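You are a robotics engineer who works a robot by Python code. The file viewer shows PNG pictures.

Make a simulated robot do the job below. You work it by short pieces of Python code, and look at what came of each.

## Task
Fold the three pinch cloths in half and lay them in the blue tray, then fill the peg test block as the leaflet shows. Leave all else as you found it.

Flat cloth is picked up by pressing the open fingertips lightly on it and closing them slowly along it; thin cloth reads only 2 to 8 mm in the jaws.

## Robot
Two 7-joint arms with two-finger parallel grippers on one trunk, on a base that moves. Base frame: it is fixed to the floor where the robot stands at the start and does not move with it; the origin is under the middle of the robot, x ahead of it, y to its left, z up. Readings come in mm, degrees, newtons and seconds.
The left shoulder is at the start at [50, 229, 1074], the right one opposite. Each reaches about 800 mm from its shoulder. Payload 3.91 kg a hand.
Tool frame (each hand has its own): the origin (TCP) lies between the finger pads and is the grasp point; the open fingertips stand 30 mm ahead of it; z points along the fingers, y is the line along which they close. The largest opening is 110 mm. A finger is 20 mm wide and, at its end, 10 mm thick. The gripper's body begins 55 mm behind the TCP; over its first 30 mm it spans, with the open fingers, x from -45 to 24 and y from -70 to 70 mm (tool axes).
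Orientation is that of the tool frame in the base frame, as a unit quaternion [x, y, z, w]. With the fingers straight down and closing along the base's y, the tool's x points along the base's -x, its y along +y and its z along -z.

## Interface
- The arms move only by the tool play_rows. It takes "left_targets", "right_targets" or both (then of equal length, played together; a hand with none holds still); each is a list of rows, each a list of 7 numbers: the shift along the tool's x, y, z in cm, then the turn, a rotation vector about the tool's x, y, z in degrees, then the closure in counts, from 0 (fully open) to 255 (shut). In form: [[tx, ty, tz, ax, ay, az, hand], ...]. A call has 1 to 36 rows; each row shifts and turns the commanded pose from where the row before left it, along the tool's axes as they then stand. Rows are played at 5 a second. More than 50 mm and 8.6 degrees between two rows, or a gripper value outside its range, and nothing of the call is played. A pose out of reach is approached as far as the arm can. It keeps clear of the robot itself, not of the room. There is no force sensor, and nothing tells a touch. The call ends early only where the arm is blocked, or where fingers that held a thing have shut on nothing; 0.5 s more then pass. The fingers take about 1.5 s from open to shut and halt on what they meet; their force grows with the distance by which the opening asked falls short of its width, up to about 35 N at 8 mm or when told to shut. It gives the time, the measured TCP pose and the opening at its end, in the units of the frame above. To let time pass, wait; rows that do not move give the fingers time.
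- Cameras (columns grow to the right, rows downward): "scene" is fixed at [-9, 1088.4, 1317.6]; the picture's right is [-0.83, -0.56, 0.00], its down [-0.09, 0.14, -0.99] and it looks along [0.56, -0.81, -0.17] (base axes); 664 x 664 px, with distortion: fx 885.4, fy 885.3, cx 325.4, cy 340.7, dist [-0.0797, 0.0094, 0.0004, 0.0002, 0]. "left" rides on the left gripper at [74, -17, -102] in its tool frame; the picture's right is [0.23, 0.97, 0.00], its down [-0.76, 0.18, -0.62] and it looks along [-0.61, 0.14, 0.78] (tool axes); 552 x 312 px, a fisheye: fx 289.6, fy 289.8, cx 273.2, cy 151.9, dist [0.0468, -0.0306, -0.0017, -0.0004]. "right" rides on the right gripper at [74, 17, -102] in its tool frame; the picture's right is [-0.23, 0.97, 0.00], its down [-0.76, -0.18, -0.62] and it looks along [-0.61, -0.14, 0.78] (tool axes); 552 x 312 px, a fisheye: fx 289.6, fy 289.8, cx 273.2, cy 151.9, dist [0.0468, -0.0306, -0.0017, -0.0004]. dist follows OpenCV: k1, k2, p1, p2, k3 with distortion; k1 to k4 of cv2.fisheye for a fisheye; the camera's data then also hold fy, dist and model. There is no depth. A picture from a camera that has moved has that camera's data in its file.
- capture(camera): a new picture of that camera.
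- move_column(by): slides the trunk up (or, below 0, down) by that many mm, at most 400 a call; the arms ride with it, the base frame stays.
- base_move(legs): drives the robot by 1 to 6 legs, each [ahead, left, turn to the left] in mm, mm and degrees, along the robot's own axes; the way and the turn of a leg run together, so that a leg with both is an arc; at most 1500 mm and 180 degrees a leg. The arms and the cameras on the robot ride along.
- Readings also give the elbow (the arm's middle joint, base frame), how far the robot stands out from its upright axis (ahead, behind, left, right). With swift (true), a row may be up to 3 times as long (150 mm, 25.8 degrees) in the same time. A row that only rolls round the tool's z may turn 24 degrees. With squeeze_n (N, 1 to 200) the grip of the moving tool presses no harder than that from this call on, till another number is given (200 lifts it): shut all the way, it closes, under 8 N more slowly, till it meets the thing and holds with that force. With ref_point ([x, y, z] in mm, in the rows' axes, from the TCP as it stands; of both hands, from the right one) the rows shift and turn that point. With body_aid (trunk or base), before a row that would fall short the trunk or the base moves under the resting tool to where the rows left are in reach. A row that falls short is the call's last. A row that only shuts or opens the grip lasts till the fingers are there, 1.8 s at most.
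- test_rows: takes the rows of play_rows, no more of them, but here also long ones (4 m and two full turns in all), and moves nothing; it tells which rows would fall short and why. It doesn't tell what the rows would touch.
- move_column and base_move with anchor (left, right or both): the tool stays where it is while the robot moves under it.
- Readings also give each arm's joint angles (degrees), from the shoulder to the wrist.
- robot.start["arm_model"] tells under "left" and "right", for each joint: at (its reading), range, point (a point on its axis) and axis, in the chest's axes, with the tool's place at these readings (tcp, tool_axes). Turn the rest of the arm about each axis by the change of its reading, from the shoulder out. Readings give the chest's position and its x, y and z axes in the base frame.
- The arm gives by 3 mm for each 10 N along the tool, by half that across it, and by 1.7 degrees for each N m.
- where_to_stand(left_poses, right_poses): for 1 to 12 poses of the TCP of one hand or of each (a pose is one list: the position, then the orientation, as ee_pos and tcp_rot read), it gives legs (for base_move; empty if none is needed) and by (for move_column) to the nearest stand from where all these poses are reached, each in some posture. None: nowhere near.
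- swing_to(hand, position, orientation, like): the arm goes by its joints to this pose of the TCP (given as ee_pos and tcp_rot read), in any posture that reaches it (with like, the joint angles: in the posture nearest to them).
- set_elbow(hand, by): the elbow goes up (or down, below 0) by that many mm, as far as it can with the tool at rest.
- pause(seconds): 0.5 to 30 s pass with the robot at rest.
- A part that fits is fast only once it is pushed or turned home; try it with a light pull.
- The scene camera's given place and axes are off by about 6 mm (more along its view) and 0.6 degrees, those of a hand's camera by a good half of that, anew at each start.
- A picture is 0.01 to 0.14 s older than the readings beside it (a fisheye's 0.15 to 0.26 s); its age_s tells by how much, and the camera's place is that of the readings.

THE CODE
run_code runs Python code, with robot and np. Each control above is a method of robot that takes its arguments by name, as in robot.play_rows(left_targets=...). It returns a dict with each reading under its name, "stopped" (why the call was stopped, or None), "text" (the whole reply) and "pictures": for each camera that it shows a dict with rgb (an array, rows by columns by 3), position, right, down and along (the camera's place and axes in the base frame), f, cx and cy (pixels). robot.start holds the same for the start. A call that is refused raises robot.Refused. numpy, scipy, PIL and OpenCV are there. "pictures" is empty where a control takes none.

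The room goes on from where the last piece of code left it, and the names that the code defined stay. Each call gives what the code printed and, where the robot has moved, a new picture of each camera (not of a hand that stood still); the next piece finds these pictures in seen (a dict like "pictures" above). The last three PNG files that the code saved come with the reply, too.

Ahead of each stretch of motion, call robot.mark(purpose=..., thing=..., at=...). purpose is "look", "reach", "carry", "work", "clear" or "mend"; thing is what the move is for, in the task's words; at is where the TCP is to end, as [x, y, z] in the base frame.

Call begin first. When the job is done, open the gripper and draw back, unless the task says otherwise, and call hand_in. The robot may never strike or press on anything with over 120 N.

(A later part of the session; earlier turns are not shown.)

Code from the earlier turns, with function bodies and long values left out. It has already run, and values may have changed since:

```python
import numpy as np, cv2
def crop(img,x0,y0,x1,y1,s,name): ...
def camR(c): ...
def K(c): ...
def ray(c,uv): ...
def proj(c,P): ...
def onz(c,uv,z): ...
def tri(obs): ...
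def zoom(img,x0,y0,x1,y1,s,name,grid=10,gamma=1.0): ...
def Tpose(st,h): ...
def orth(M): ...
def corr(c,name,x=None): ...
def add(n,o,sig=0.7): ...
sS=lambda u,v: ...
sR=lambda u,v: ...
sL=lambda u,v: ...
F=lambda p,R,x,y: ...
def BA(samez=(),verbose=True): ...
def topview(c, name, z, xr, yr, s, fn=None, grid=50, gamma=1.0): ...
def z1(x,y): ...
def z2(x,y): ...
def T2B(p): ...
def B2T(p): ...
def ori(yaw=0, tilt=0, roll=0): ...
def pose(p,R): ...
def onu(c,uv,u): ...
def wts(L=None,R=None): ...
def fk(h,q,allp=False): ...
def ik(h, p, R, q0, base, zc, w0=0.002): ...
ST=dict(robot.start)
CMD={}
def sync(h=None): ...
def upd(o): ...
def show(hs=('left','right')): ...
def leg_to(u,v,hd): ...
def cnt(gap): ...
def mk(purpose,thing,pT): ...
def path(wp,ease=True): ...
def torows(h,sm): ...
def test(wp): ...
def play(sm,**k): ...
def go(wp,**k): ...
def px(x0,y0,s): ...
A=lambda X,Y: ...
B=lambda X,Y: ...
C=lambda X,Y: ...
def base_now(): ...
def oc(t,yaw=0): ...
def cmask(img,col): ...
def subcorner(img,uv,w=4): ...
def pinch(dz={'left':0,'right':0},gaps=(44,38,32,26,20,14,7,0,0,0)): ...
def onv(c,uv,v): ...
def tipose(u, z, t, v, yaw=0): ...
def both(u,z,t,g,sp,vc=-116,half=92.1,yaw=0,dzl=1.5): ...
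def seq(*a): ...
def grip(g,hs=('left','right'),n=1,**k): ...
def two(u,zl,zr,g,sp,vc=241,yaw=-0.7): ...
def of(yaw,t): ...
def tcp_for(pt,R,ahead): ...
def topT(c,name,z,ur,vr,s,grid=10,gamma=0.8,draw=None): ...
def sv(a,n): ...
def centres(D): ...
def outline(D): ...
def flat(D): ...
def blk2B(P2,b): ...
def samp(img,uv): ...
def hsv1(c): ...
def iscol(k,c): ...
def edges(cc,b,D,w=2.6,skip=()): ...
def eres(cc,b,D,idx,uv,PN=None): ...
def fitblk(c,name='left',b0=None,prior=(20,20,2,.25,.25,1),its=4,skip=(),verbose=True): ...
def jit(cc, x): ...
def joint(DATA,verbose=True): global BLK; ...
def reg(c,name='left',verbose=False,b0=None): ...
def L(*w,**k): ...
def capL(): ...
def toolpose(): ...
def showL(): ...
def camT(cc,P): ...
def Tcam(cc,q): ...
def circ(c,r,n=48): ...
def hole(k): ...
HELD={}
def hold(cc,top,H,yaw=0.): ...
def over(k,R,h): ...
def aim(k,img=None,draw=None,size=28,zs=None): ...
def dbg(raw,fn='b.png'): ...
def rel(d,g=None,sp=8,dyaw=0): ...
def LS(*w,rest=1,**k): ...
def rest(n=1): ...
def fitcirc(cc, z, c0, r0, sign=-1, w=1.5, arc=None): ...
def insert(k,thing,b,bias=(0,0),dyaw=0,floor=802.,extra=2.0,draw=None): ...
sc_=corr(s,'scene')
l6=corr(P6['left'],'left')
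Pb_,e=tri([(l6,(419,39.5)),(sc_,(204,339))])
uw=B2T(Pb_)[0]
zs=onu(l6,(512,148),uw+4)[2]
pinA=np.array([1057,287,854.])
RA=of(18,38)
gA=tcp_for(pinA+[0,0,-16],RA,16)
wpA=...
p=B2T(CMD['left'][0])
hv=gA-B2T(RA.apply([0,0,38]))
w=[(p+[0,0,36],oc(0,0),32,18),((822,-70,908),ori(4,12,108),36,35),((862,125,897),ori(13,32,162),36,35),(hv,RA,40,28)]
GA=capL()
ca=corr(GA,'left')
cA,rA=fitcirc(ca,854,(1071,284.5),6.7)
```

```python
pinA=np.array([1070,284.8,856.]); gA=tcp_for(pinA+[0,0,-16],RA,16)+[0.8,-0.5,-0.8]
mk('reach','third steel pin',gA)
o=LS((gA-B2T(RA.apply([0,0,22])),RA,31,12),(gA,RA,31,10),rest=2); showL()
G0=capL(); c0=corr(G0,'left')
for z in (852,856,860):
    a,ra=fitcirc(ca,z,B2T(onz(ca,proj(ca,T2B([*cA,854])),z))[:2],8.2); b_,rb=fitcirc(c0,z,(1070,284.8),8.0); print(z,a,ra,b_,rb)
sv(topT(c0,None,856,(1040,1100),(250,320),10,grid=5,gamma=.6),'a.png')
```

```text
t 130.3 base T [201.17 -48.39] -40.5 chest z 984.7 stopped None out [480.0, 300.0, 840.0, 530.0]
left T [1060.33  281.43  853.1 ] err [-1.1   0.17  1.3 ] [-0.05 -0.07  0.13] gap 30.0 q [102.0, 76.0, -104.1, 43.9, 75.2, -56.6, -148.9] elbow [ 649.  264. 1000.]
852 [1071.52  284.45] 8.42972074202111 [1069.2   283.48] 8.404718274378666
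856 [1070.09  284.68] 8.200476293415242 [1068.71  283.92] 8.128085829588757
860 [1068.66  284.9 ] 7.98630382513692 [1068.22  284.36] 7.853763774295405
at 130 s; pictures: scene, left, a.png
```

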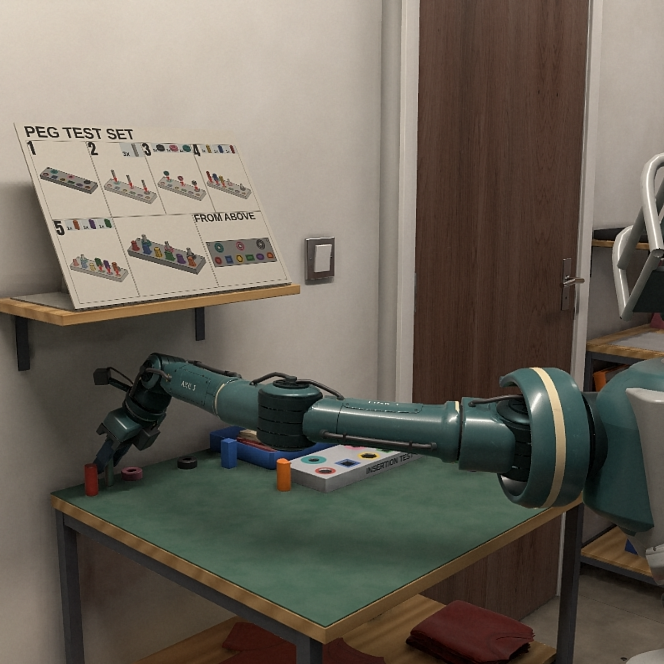

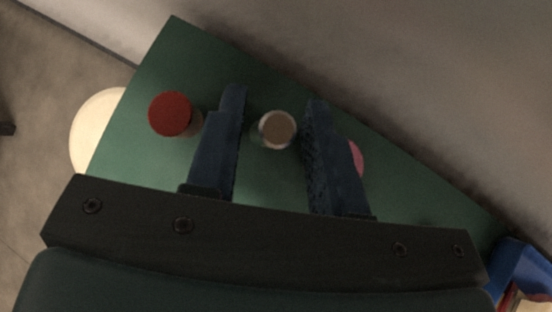

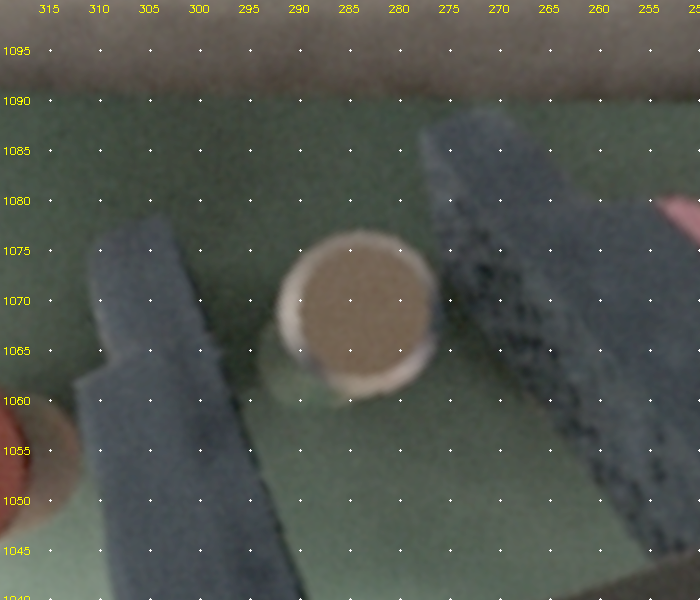

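```python
def close():
    p,R,_=CMD['left']; return play({'left':[(p,R,255.),(p+[0,0,-.002],R,255.)]})
o=close(); showL()
G1=capL(); cg=corr(G1,'left')
c,r=fitcirc(cg,857,(1068.6,284.5),6.65,w=0.8); print(c,r)
sv(np.hstack([topT(cg,None,857,(1045,1095),(260,310),12,grid=5,gamma=.6,draw=[circ(c,r)]),topT(cg,None,798,(1045,1095),(260,310),12,grid=5,gamma=.5,draw=[circ(c,7.9)])]),'a.png')
```

```text
t 131.3 base T [201.17 -48.39] -40.5 chest z 984.7 stopped None out [480.0, 300.0, 830.0, 530.0]
left T [1060.3   281.63  853.  ] err [-1.13  0.37  1.2 ] [-0.05 -0.07  0.13] gap 15.1 q [102.0, 76.0, -104.1, 43.9, 75.2, -56.7, -148.9] elbow [ 649.  264. 1000.]
[1068.97  283.8 ] 7.839699251552807
at 131 s; pictures: scene, left, a.png
```

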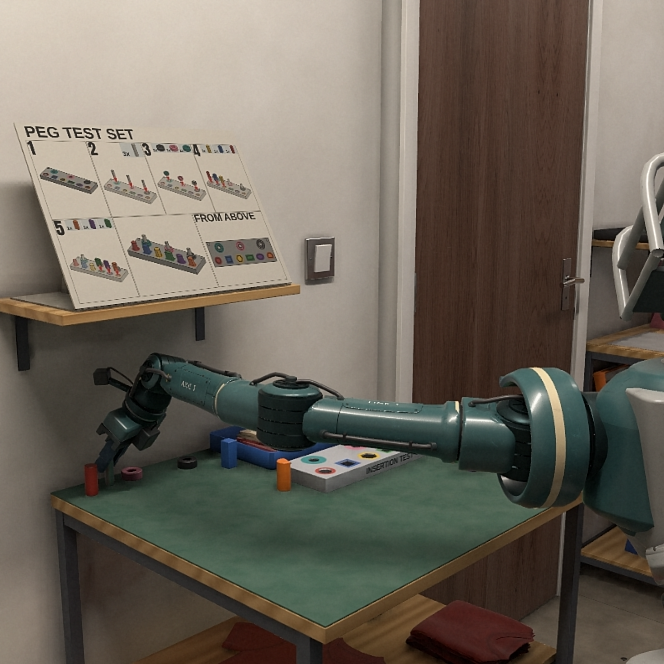

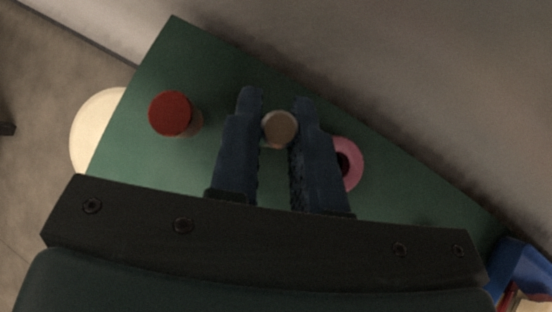

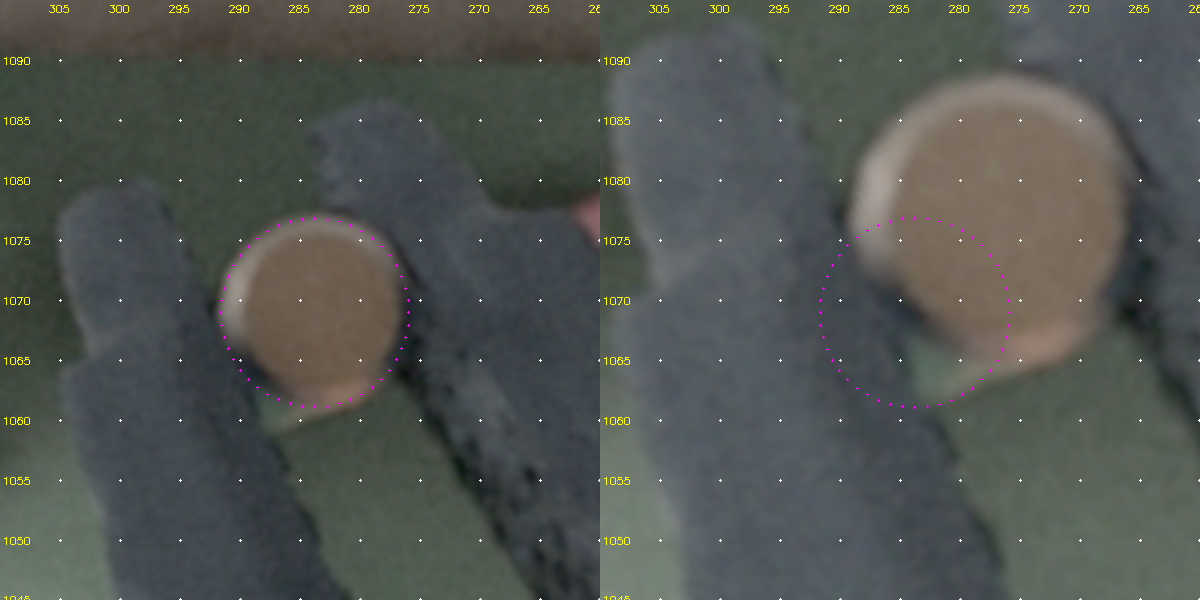

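```python
hold(cg,(1069.2,283.3,857),60)
R=of(-28,38); tg=over('teal',R,8); p=B2T(CMD['left'][0])
w=[(p+[-6,-2,18],RA,0,14),((985,215,890),of(8,38),0,32),(tg+[6,22,10],of(-25,38),0,36),(tg,R,0,12)]
test({'left':w})
mk('carry','third steel pin',tg)
o=LS(*w,rest=2); showL()
cc,b,t=aim('teal',draw=lambda p:circ(p,7.9))
```

```text
bottom in tool [-27.46   1.12  49.63]
rows 14
every row is in reach
t 134.6 base T [201.17 -48.39] -40.5 chest z 984.0 stopped None out [490.0, 300.0, 600.0, 530.0]
left T [846.66   7.21 883.8 ] err [-1.4   0.23  0.93] [ 0.03 -0.02 -0.17] gap 14.9 q [108.0, 90.3, -98.5, 115.2, 70.5, -68.5, -140.2] elbow [602. 323. 987.]
reg [-0.38  1.06 -3.48  0.17  0.69  0.01] 137
bottom [851.67   3.49 823.99] top [852.31   3.37 883.98] hole [855.41   1.8  818.86] miss [ 3.74 -1.69] lean deg [ 0.61 -0.11] yaw -46.29
at 135 s; pictures: scene, left, a.png
```

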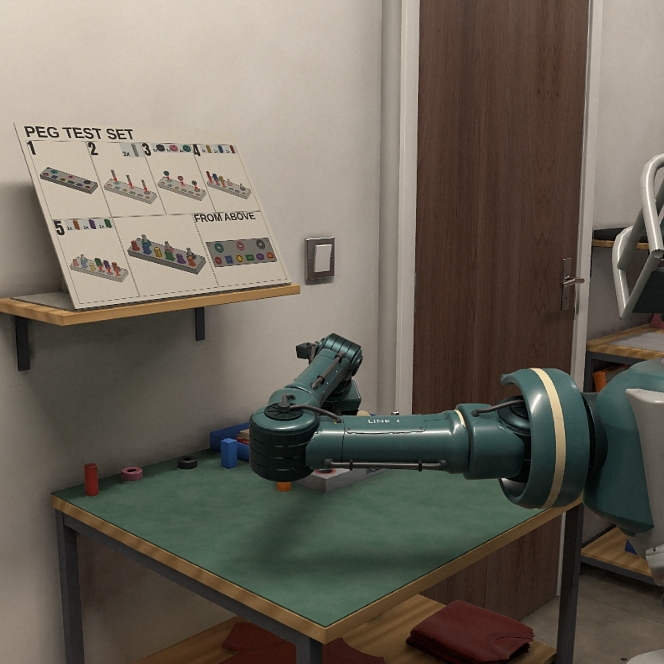

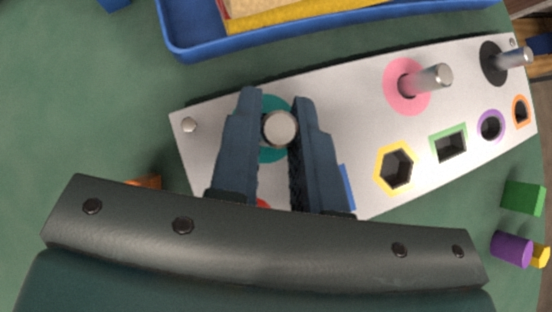

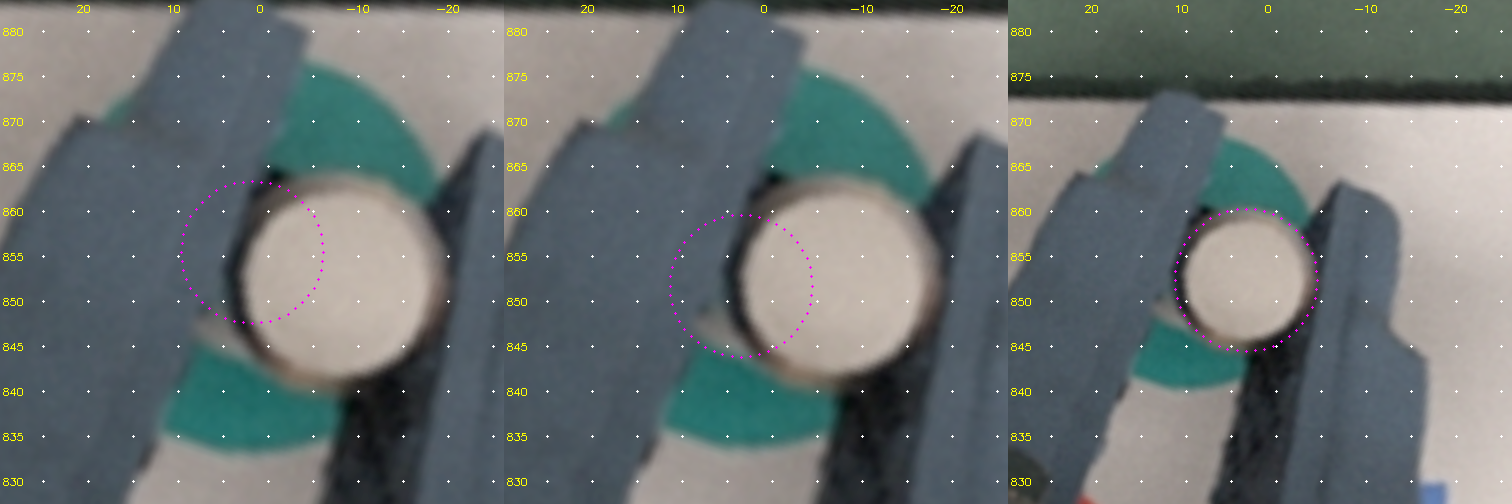

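```python
cc,b,t=insert('teal','third steel pin',b,bias=(-.45,.1),draw=lambda p:circ(p,7.9))
```

```text
t 136.3 base T [201.17 -48.39] -40.5 chest z 984.1 stopped None out [490.0, 300.0, 600.0, 530.0]
left T [850.25   5.64 860.9 ] err [-1.11  0.25  2.02] [ 0.03 -0.02 -0.17] gap 14.9 q [105.2, 90.2, -100.1, 114.9, 68.1, -64.6, -138.9] elbow [602. 323. 986.]
reg [-0.3   0.74 -2.64  0.24  0.64  0.02] 133
bottom [855.31   1.77 801.99] top [855.92   1.56 861.99] hole [855.41   1.8  818.86] miss [0.1  0.03] lean deg [ 0.58 -0.21] yaw -46.28
at 136 s; pictures: scene, left, a.png
```

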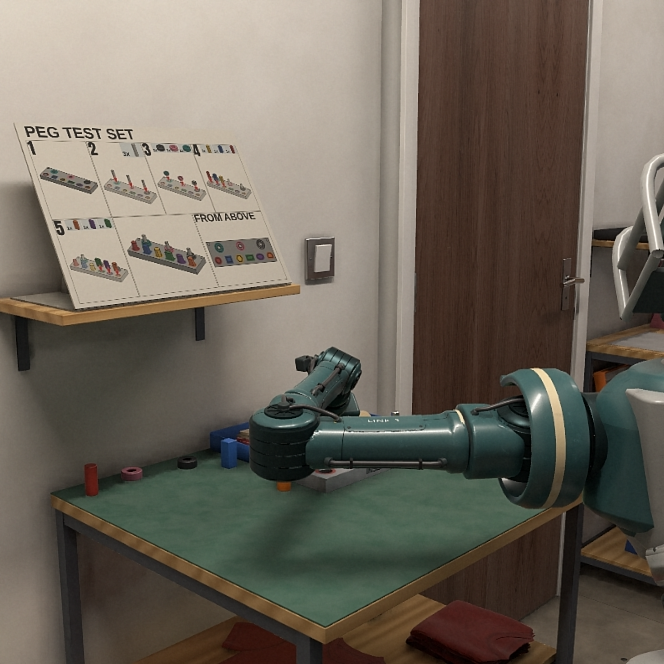

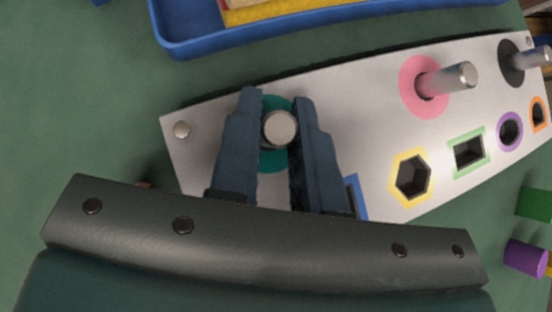

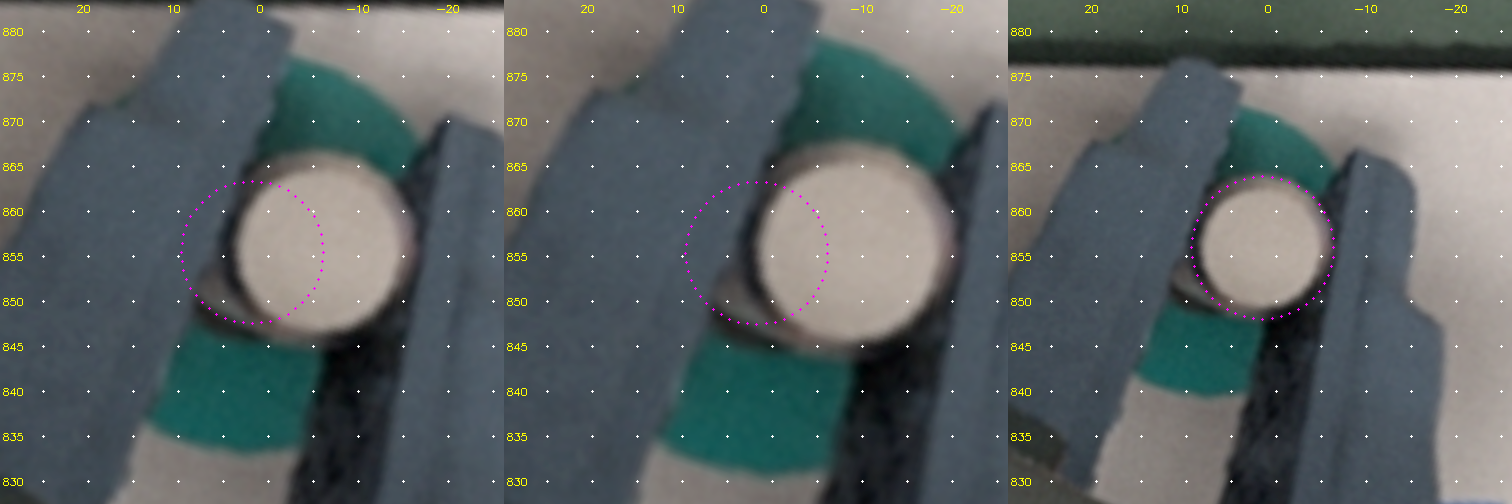

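```python
def ringgrasp(c,ztab,yaw,t,clear=1.5,back=5.):
    R=of(yaw,t); hd=np.array([np.cos(np.radians(yaw)),np.sin(np.radians(yaw)),0])
    tip=np.array([c[0],c[1],ztab+clear+10*np.sin(np.radians(t))])+hd*back
    return tip-B2T(R.apply([0,0,30])),R
gK,RK=ringgrasp((1050,130),797,10,26); print(gK)
p=B2T(CMD['left'][0]); hv=gK+[-12,0,34]
w=[(p+[-8,4,36],of(-28,38),34,18),((925,125,896),of(-5,33),48,34),((988,138,884),of(6,28),50,28),(hv,RK,50,20)]
test({'left':w})
mk('clear','third steel pin',w[0][0])
o=grip(28,('left',))
mk('reach','black ring',hv)
o=LS(*w,rest=2); showL()
GA=capL(); ca=corr(GA,'left')
cK,rK=fitcirc(ca,810,(1050,130),17.7,w=3); print(cK,rK)
sv(topT(ca,None,810,(1010,1090),(80,180),8,gamma=.5,draw=[circ(cK,rK)]),'a.png')
```

```text
[1041.97  128.58  829.85]
rows 12
every row is in reach
t 139.9 base T [201.17 -48.39] -40.5 chest z 985.2 stopped None out [560.0, 300.0, 710.0, 530.0]
left T [1028.54  128.57  865.3 ] err [-1.43 -0.02  1.46] [ 0.08 -0.13 -0.01] gap 49.1 q [103.9, 67.9, -101.7, 54.3, 77.8, -73.1, -142.3] elbow [ 669.  227. 1014.]
[1051.3  130.9] 17.82253284548427
at 140 s; pictures: scene, left, a.png
```

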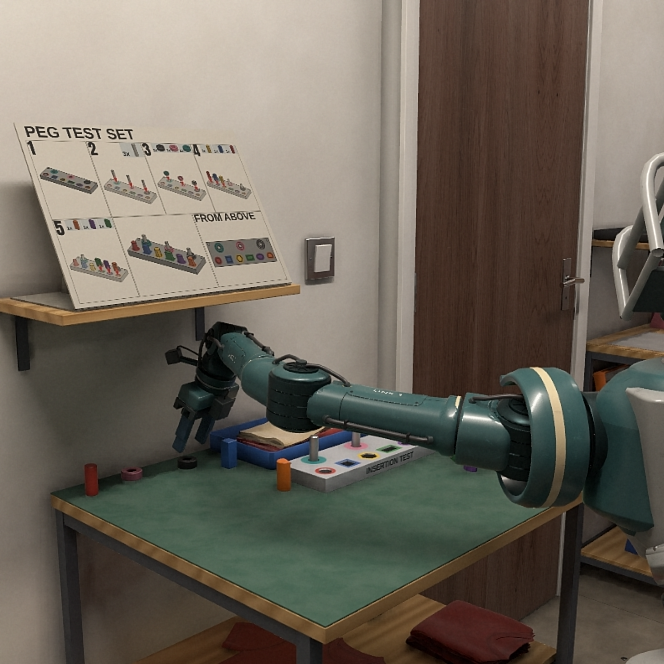

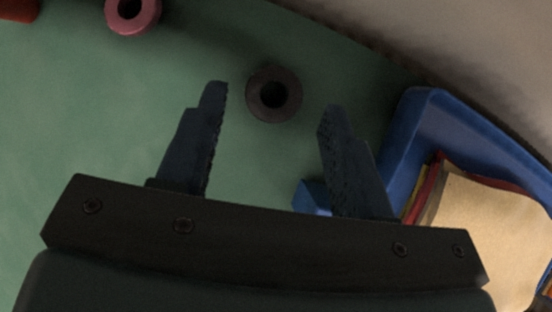

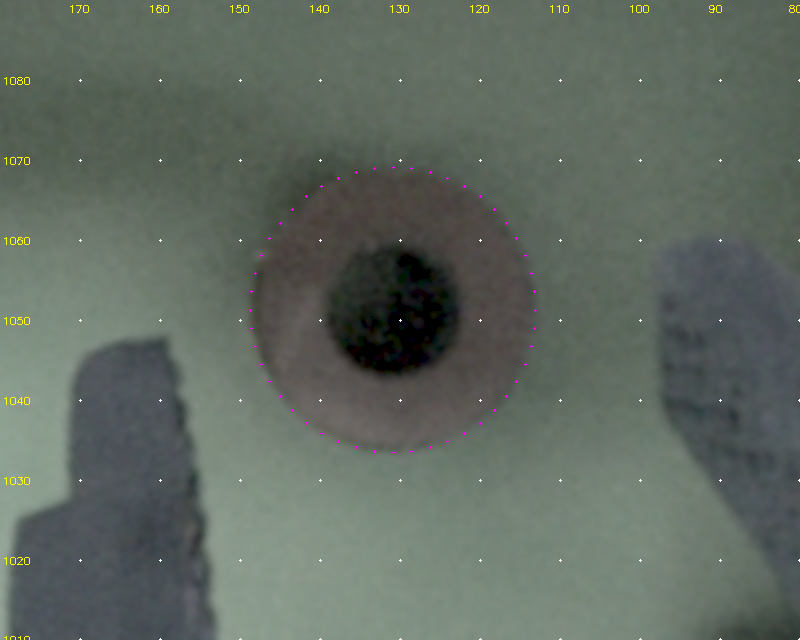

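```python
gK,RK=ringgrasp(cK,797,10,26); gK=gK+[1.0,0,-1.2]
mk('reach','black ring',gK)
o=LS((gK+[-2,0,13],RK,48,12),(gK,RK,48,7),rest=1); showL()
G0=capL(); c0=corr(G0,'left')
for z in (806,810,814): print(z,fitcirc(ca,z,cK,17.8,w=2),fitcirc(c0,z,cK,17.8,w=2))
sv(topT(c0,None,810,(1010,1090),(80,180),8,gamma=.5,draw=[circ(cK,rK)]),'a.png')
```

```text
t 141.3 base T [201.17 -48.39] -40.5 chest z 985.2 stopped None out [570.0, 300.0, 720.0, 530.0]
left T [1043.33  129.74  829.5 ] err [-0.94  0.26  0.85] [ 0.1  -0.13 -0.12] gap 49.1 q [98.0, 65.1, -101.1, 48.0, 80.3, -67.6, -144.5] elbow [ 677.  212. 1002.]
806 (array([1051.31,  130.47]), np.float64(18.24018078686677)) (array([1050.79,  130.82]), np.float64(17.768968922151927))
810 (array([1051.29,  130.92]), np.float64(17.828674844638382)) (array([1051.15,  131.38]), np.float64(17.294060157049838))
814 (array([1051.26,  131.34]), np.float64(17.387808006678373)) (array([1051.54,  131.91]), np.float64(16.817761960375382))
at 141 s; pictures: scene, left, a.png
```

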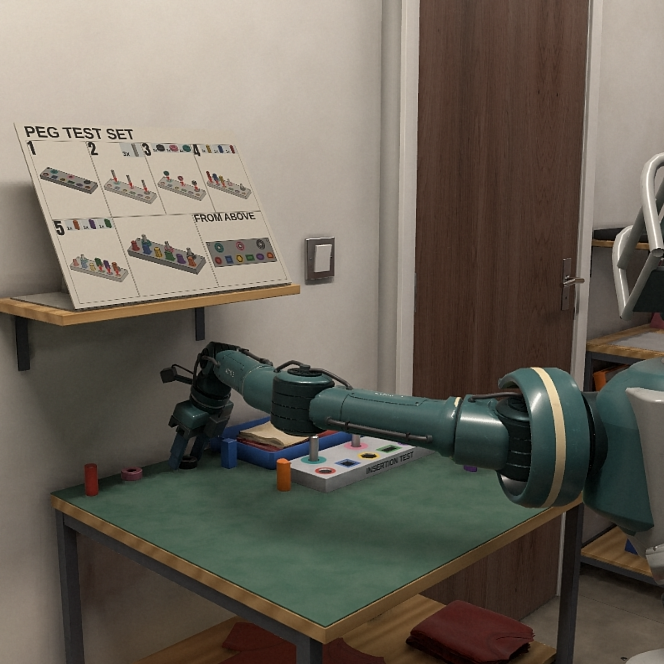

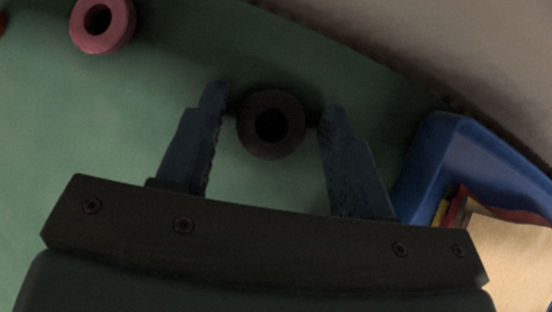

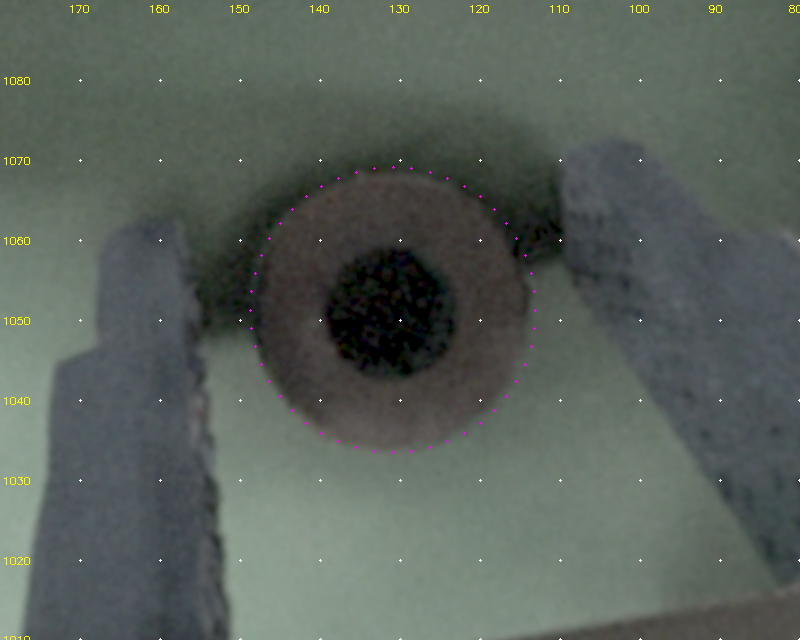

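```python
o=close(); showL()
G1=capL(); cg=corr(G1,'left')
c,r=fitcirc(cg,809,(1051,130.5),17.4,w=1.5); ci,ri=fitcirc(cg,809,c,8.3,w=1.5); print(c,r,ci,ri)
sv(topT(cg,None,809,(1020,1080),(95,165),11,grid=5,gamma=.45,draw=[circ(c,r),circ(ci,ri)]),'a.png')
zoom(robot.capture(camera='scene')['pictures']['scene']['rgb'],150,420,230,490,12,'b.png',gamma=.55)
```

```text
t 142.3 base T [201.17 -48.39] -40.5 chest z 985.2 stopped None out [570.0, 300.0, 720.0, 530.0]
left T [1043.22  129.83  829.6 ] err [-1.06  0.34  0.96] [ 0.1  -0.13 -0.12] gap 34.4 q [98.0, 65.1, -101.1, 48.1, 80.3, -67.6, -144.5] elbow [ 677.  212. 1002.]
[1050.82  130.63] 17.670837459255107 [1050.54  130.58] 8.594797947872136
at 142 s; pictures: scene, left, a.png, b.png
```

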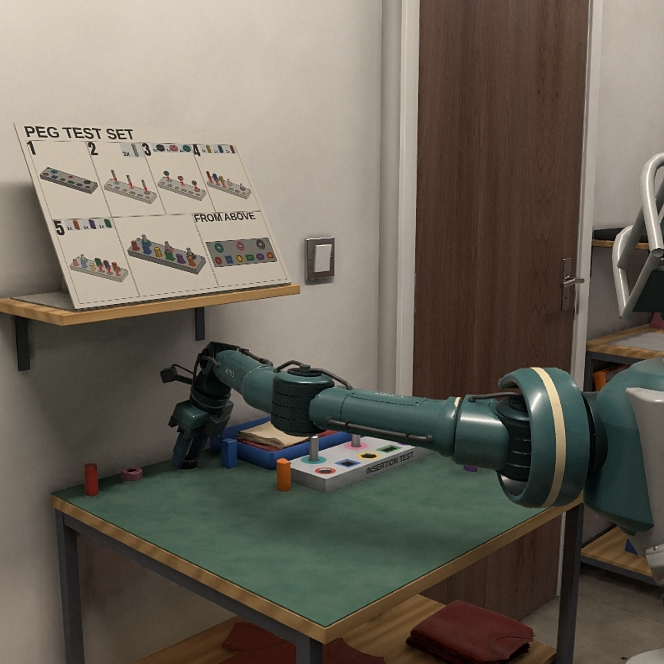

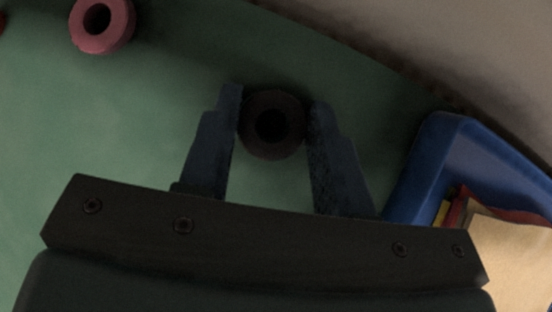

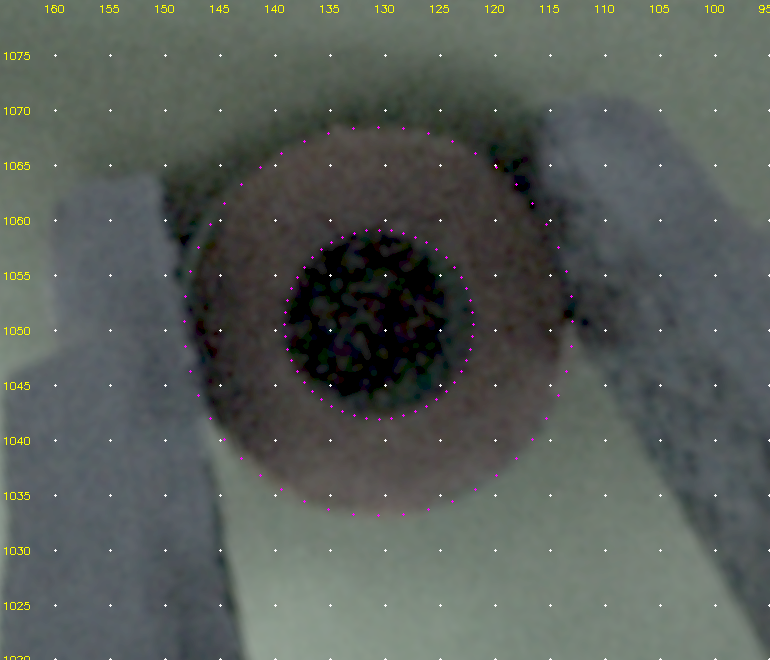

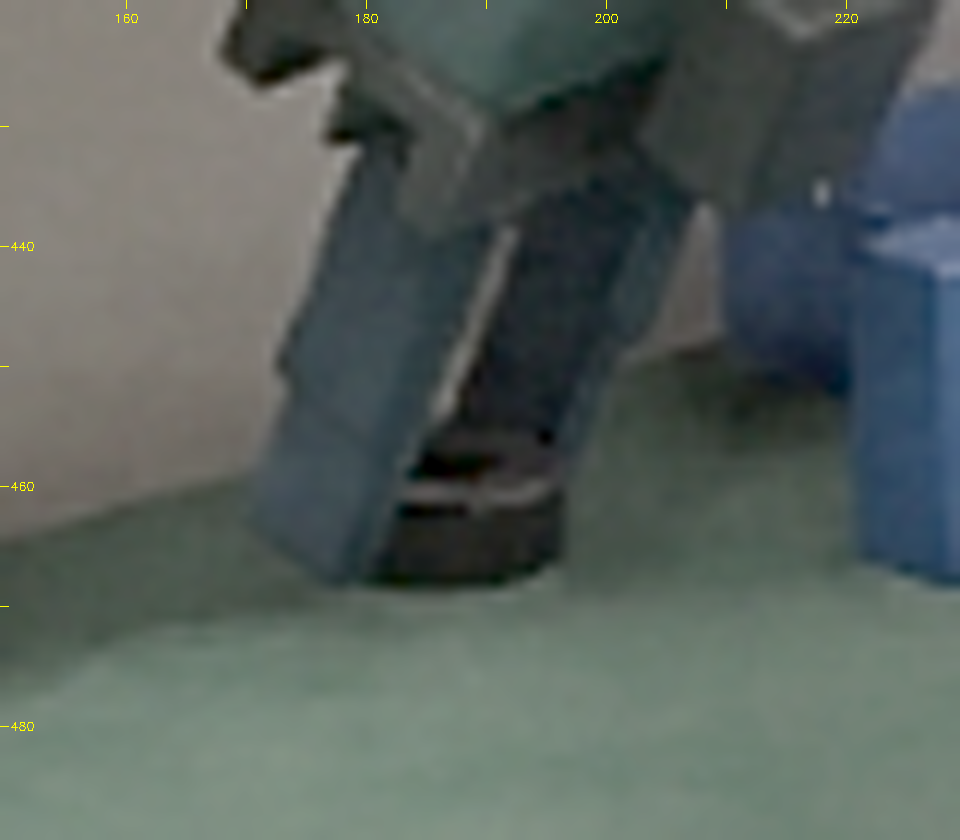

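```python
hold(cg,(1050.8,130.6,809),13)
R=of(-15,26); tg=over('black',R,43+8)+[2.5,-1,0]; p=B2T(CMD['left'][0]); print(tg)
w=[(p+[-4,0,14],RK,0,12),((975,140,874),of(8,26),0,28),((885,85,899),of(2,26),0,32),((850,-60,910),of(-8,26),0,40),(tg+[0,18,4],R,0,36),(tg,R,0,12)]
test({'left':w})
mk('carry','black ring',tg)
o=LS(*w,rest=2); showL()
def aimring(k,img=None):
    c=img or capL(); cc=reg(c,verbose=True); h=hole(k); t=B2T(Tcam(cc,HELD['top'])); b=B2T(Tcam(cc,HELD['bot']))
    co,ro=fitcirc(cc,t[2],t[:2],17.6,w=1.5); ci,ri=fitcirc(cc,t[2],t[:2],8.5,w=1.0)
    print('ring top',t,'bottom',b,'seen outer',co,round(ro,2),'inner',ci,round(ri,2),'hole',h,'miss',(h-b)[:2],'cam',B2T(cc['position']))
    sv(np.hstack([topT(cc,None,z,(h[0]-26,h[0]+26),(h[1]-26,h[1]+26),12,grid=5,gamma=.6,draw=d) for z,d in((t[2],[circ(t,17.6),circ(t,8.5)]),(862,[circ(h,6.6)]))]),'a.png')
    return cc,b,t
cc,b,t=aimring('black')
```

```text
bottom in tool [-7.97  0.6  33.51]
[ 847.75 -219.79  903.63]
rows 18
every row is in reach
t 146.4 base T [201.17 -48.39] -40.5 chest z 984.7 stopped None out [630.0, 300.0, 490.0, 530.0]
left T [ 847.18 -219.68  904.5 ] err [-0.57  0.11  0.87] [ 0.18 -0.04 -0.09] gap 34.4 q [106.1, 41.5, -98.4, 81.3, 78.1, -83.0, -115.2] elbow [ 692.   92. 1050.]
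reg [ 0.48  2.68 -1.14  0.18  0.48  0.13] 121
ring top [ 853.04 -218.68  883.11] bottom [ 852.91 -218.63  870.12] seen outer [ 852.97 -218.58] 17.57 inner [ 852.86 -218.62] 8.72 hole [ 852.36 -221.31  819.01] miss [-0.55 -2.69] cam [ 874.61 -206.73 1023.08]
at 146 s; pictures: scene, left, a.png
```

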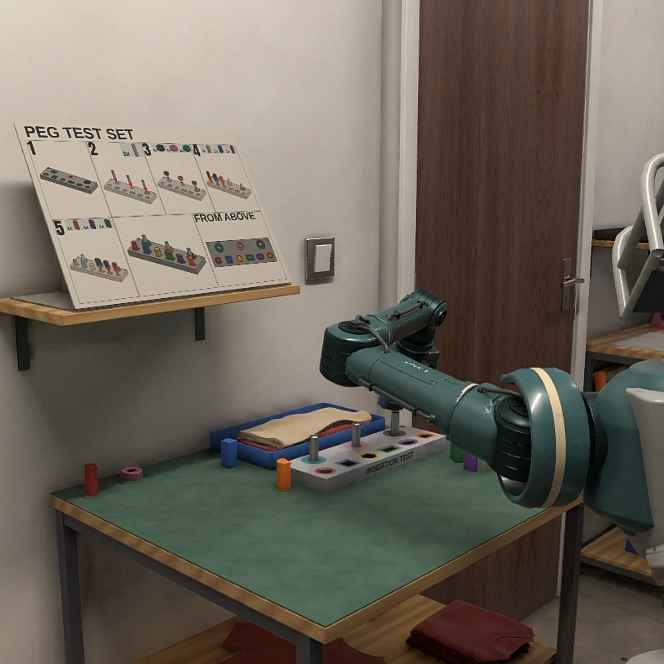

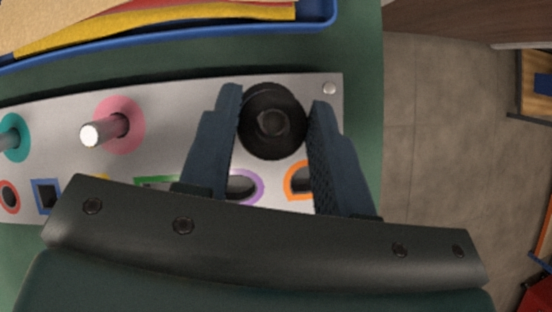

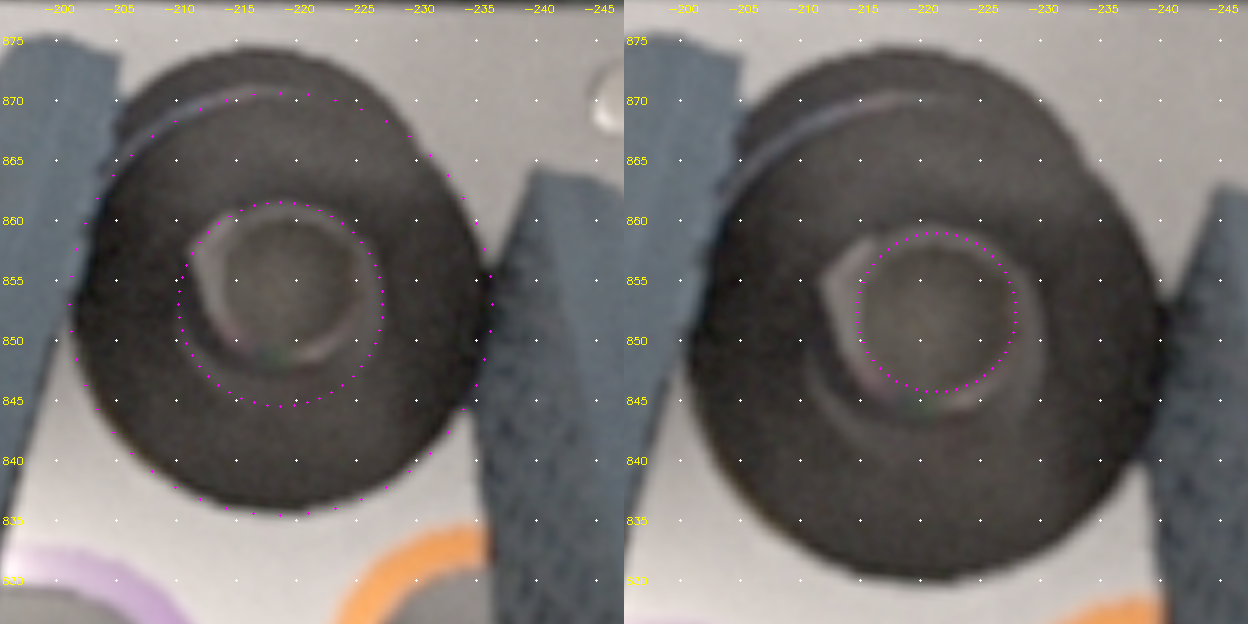

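```python
def slide(k,thing,b,top,extra=1.5):
    d=np.array(top)-b[:2]; d2=hole(k)[:2]-b[:2]
    mk('work',thing,rel([d2[0],d2[1],819-b[2]])[0])
    o=LS(rel([d[0],d[1],865-b[2]],0,4),rel([d[0],d[1],856-b[2]],0,4),rel([d2[0],d2[1],826-b[2]],0,9),rel([d2[0],d2[1],819-extra-b[2]],0,5)); showL()
    return aimring(k)
cc,b,t=slide('black','black ring',b,(851.9,-221.6))
```

```text
t 148.8 base T [201.17 -48.39] -40.5 chest z 984.7 stopped None out [640.0, 300.0, 490.0, 530.0]
left T [ 846.23 -222.05  854.2 ] err [-0.97  0.42  3.19] [-0.09 -0.09 -0.03] gap 34.4 q [102.1, 42.0, -101.3, 83.2, 75.2, -77.5, -111.8] elbow [ 695.   92. 1032.]
reg [-0.19  1.95 -0.47  0.27  0.32  0.08] 58
ring top [ 852.32 -221.89  833.42] bottom [ 852.25 -221.86  820.42] seen outer [ 852.24 -221.18] 18.05 inner [ 852.12 -221.88] 9.15 hole [ 852.36 -221.31  819.01] miss [0.12 0.55] cam [ 873.29 -209.72  973.46]
at 149 s; pictures: scene, left, a.png
```

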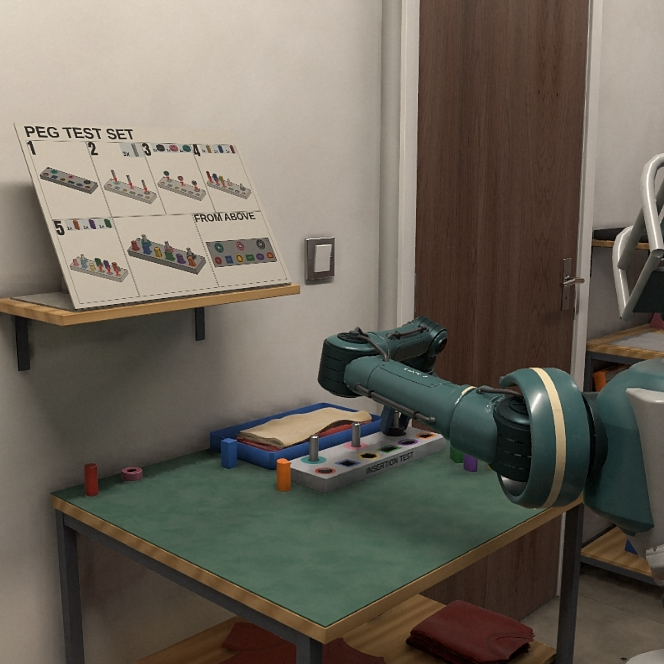

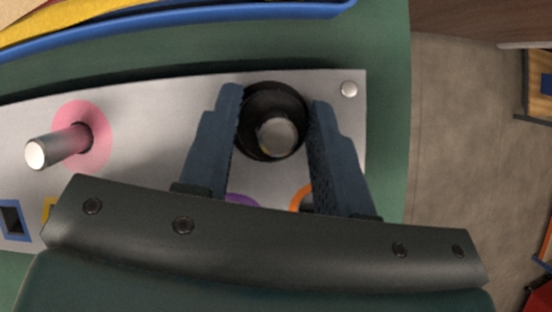

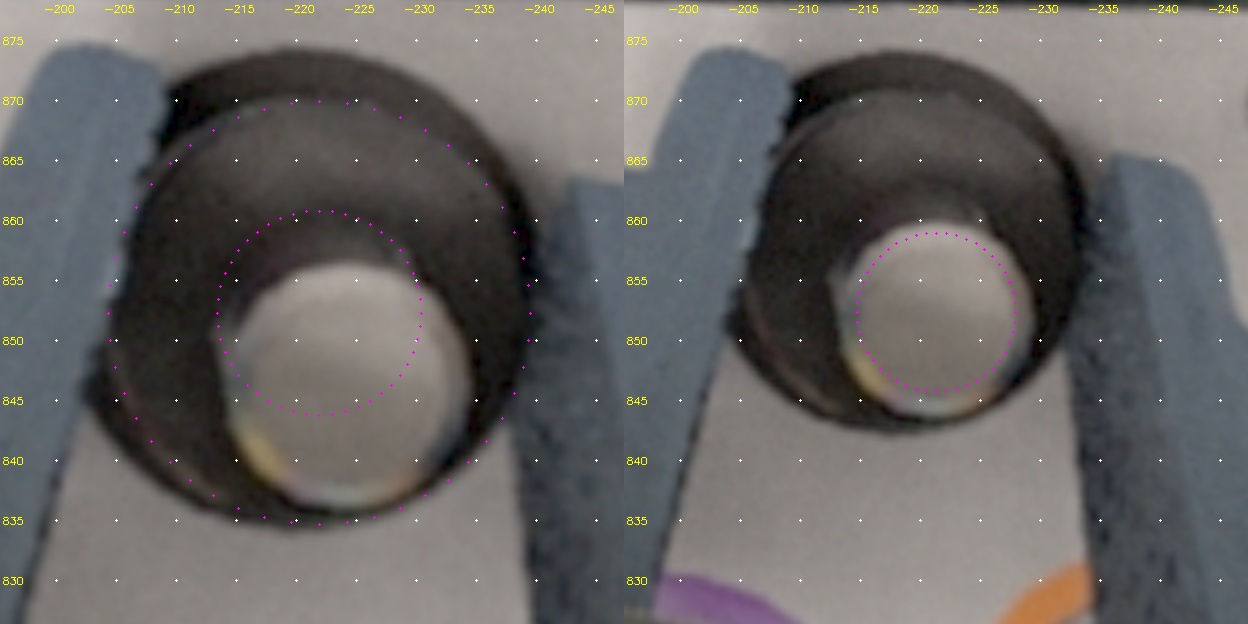

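```python
gK,RK=ringgrasp((1073.5,237),797,18,36); print(gK)
p=B2T(CMD['left'][0]); hv=gK+[-14,-4,32]; R=CMD['left'][1]
w=[(p+[-5,1,50],R,48,20),((838,-80,908),of(-5,29),48,40),((885,95,897),of(8,34),48,40),((1000,200,878),RK,48,36),(hv,RK,48,22)]
test({'left':w})
mk('clear','black ring',w[0][0])
o=grip(47,('left',))
mk('reach','pink ring',hv)
o=LS(*w,rest=2); showL()
GA=capL(); ca=corr(GA,'left')
cK,rK=fitcirc(ca,810,(1073.5,237),17.7,w=3); print(cK,rK)
sv(topT(ca,None,810,(1030,1110),(190,290),8,gamma=.5,draw=[circ(cK,rK)]),'a.png')
```

```text
[1061.48  233.1   828.65]
rows 20
every row is in reach
t 153.9 base T [201.17 -48.39] -40.5 chest z 986.8 stopped None out [510.0, 300.0, 790.0, 530.0]
left T [1047.29  229.02  861.4 ] err [-0.19 -0.08  0.76] [ 0.15 -0.09  0.01] gap 46.4 q [103.4, 76.1, -103.0, 53.9, 69.9, -63.1, -139.5] elbow [ 649.  266. 1004.]
[1073.13  236.06] 17.92024725783209
at 154 s; pictures: scene, left, a.png
```

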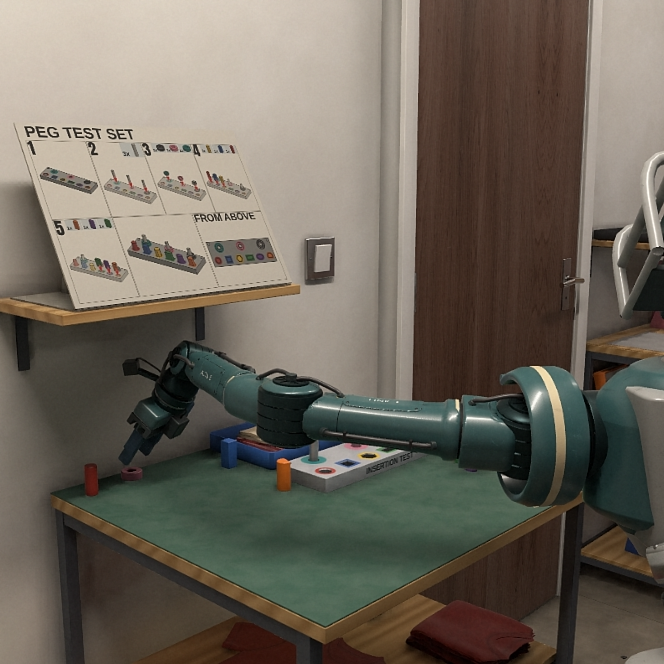

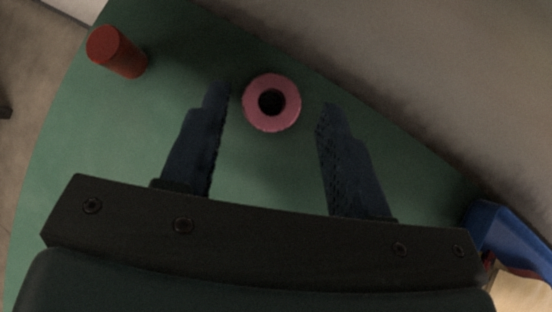

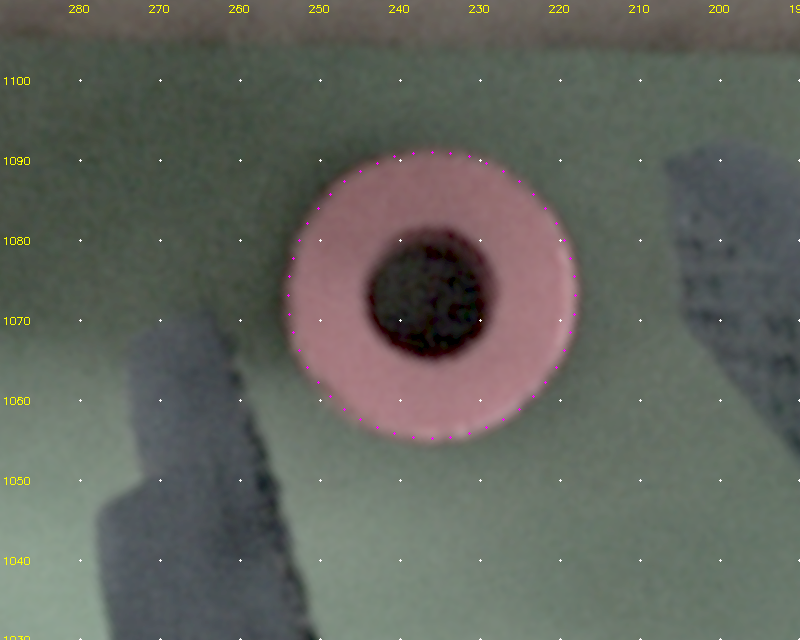

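```python
gK,RK=ringgrasp(cK,797,18,36); gK=gK+[0.6,0,-0.6]
mk('reach','pink ring',gK)
o=LS((gK+[-3,-1,13],RK,47,12),(gK,RK,47,7),rest=0); showL()
ez=ST['left_ee_pos'][2]-CMD['left'][0][2]
if ez<2.2:
    o=close(); showL()
    G1=capL(); cg=corr(G1,'left')
    for z in (808,810,812): print(z,fitcirc(cg,z,cK,17.6,w=1.5),fitcirc(cg,z,cK,8.5,w=1.5))
    c,r=fitcirc(cg,810,cK,17.6,w=1.5)
    sv(topT(cg,None,810,(1045,1105),(200,270),11,grid=5,gamma=.55,draw=[circ(c,r)]),'a.png')
```

```text
t 155.2 base T [201.17 -48.39] -40.5 chest z 986.8 stopped None out [520.0, 300.0, 800.0, 530.0]
left T [1061.15  231.67  829.3 ] err [-0.57 -0.49  1.25] [ 0.04 -0.1  -0.02] gap 46.4 q [97.3, 72.7, -103.1, 46.9, 74.0, -57.2, -141.3] elbow [659. 249. 996.]
t 156.0 base T [201.17 -48.39] -40.5 chest z 986.8 stopped None out [520.0, 300.0, 800.0, 530.0]
left T [1060.69  232.    829.2 ] err [-1.02 -0.15  1.15] [ 0.15 -0.09  0.01] gap 34.6 q [97.3, 72.9, -103.1, 47.2, 73.9, -57.2, -141.2] elbow [659. 249. 996.]
808 (array([1073.39,  235.47]), np.float64(17.55012243215422)) (array([1072.75,  235.02]), np.float64(8.606184608549988))
810 (array([1073.16,  235.56]), np.float64(17.322921635622745)) (array([1072.54,  235.21]), np.float64(8.477008055454423))
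812 (array([1072.97,  235.82]), np.float64(17.059753730850133)) (array([1072.33,  235.4 ]), np.float64(8.36578434886107))
at 156 s; pictures: scene, left, a.png
```

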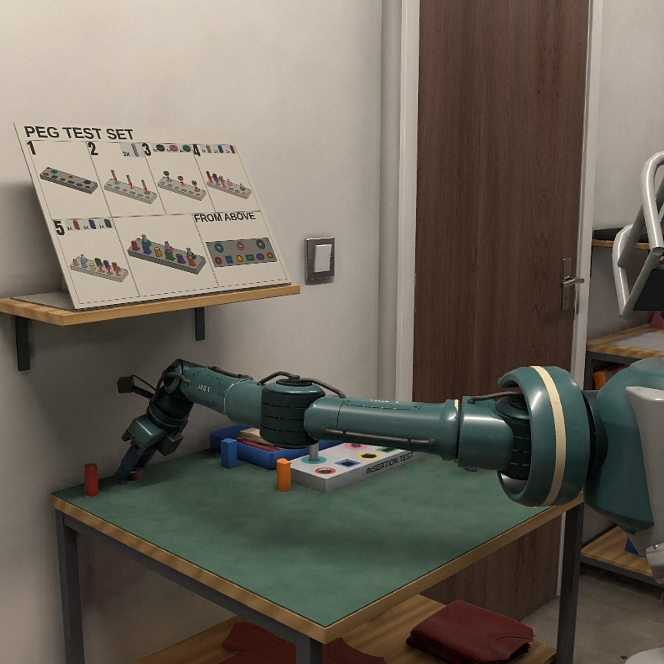

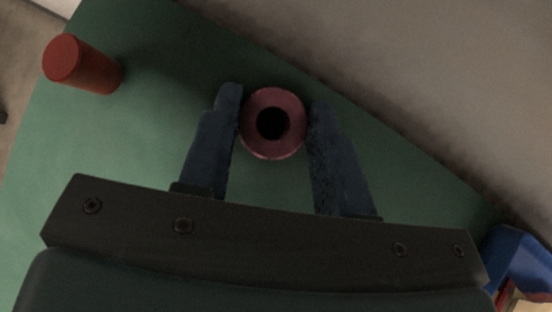

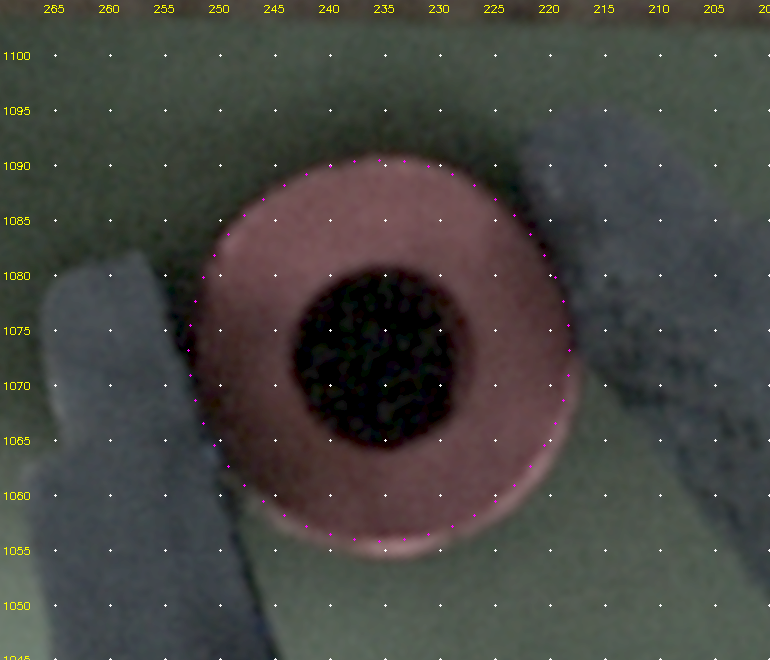

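```python
hold(cg,(1072.6,235.2,810),14)
R=of(-10,36); tg=over('pink',R,43+8)+[3,-2.5,0]; p=B2T(CMD['left'][0]); print(tg)
w=[(p+[-5,-1,14],RK,0,12),((985,185,872),of(14,36),0,30),((888,85,902),of(4,36),0,34),(tg+[-4,40,7],of(-8,36),0,38),(tg,R,0,14)]
test({'left':w})
mk('carry','pink ring',tg)
o=LS(*w,rest=2); showL()
cc,b,t=aimring('pink')
```

```text
bottom in tool [-9.62  0.72 34.08]
[ 844.95 -109.42  903.16]
rows 17
every row is in reach
t 159.9 base T [201.17 -48.39] -40.5 chest z 984.3 stopped None out [560.0, 300.0, 560.0, 530.0]
left T [ 844.51 -108.98  904.3 ] err [-0.44  0.44  1.14] [-0.2  -0.1  -0.02] gap 34.6 q [109.6, 62.8, -101.0, 105.8, 65.9, -82.7, -106.6] elbow [ 676.  205. 1034.]
reg [ 0.04  0.77 -2.59  0.39  0.78  0.12] 101
ring top [ 854.44 -110.13  882.24] bottom [ 854.24 -110.13  868.25] seen outer [ 854.47 -110.05] 17.69 inner [ 854.51 -110.07] 8.53 hole [ 853.89 -109.75  818.94] miss [-0.35  0.38] cam [ 849.95  -91.51 1023.41]
at 160 s; pictures: scene, left, a.png
```

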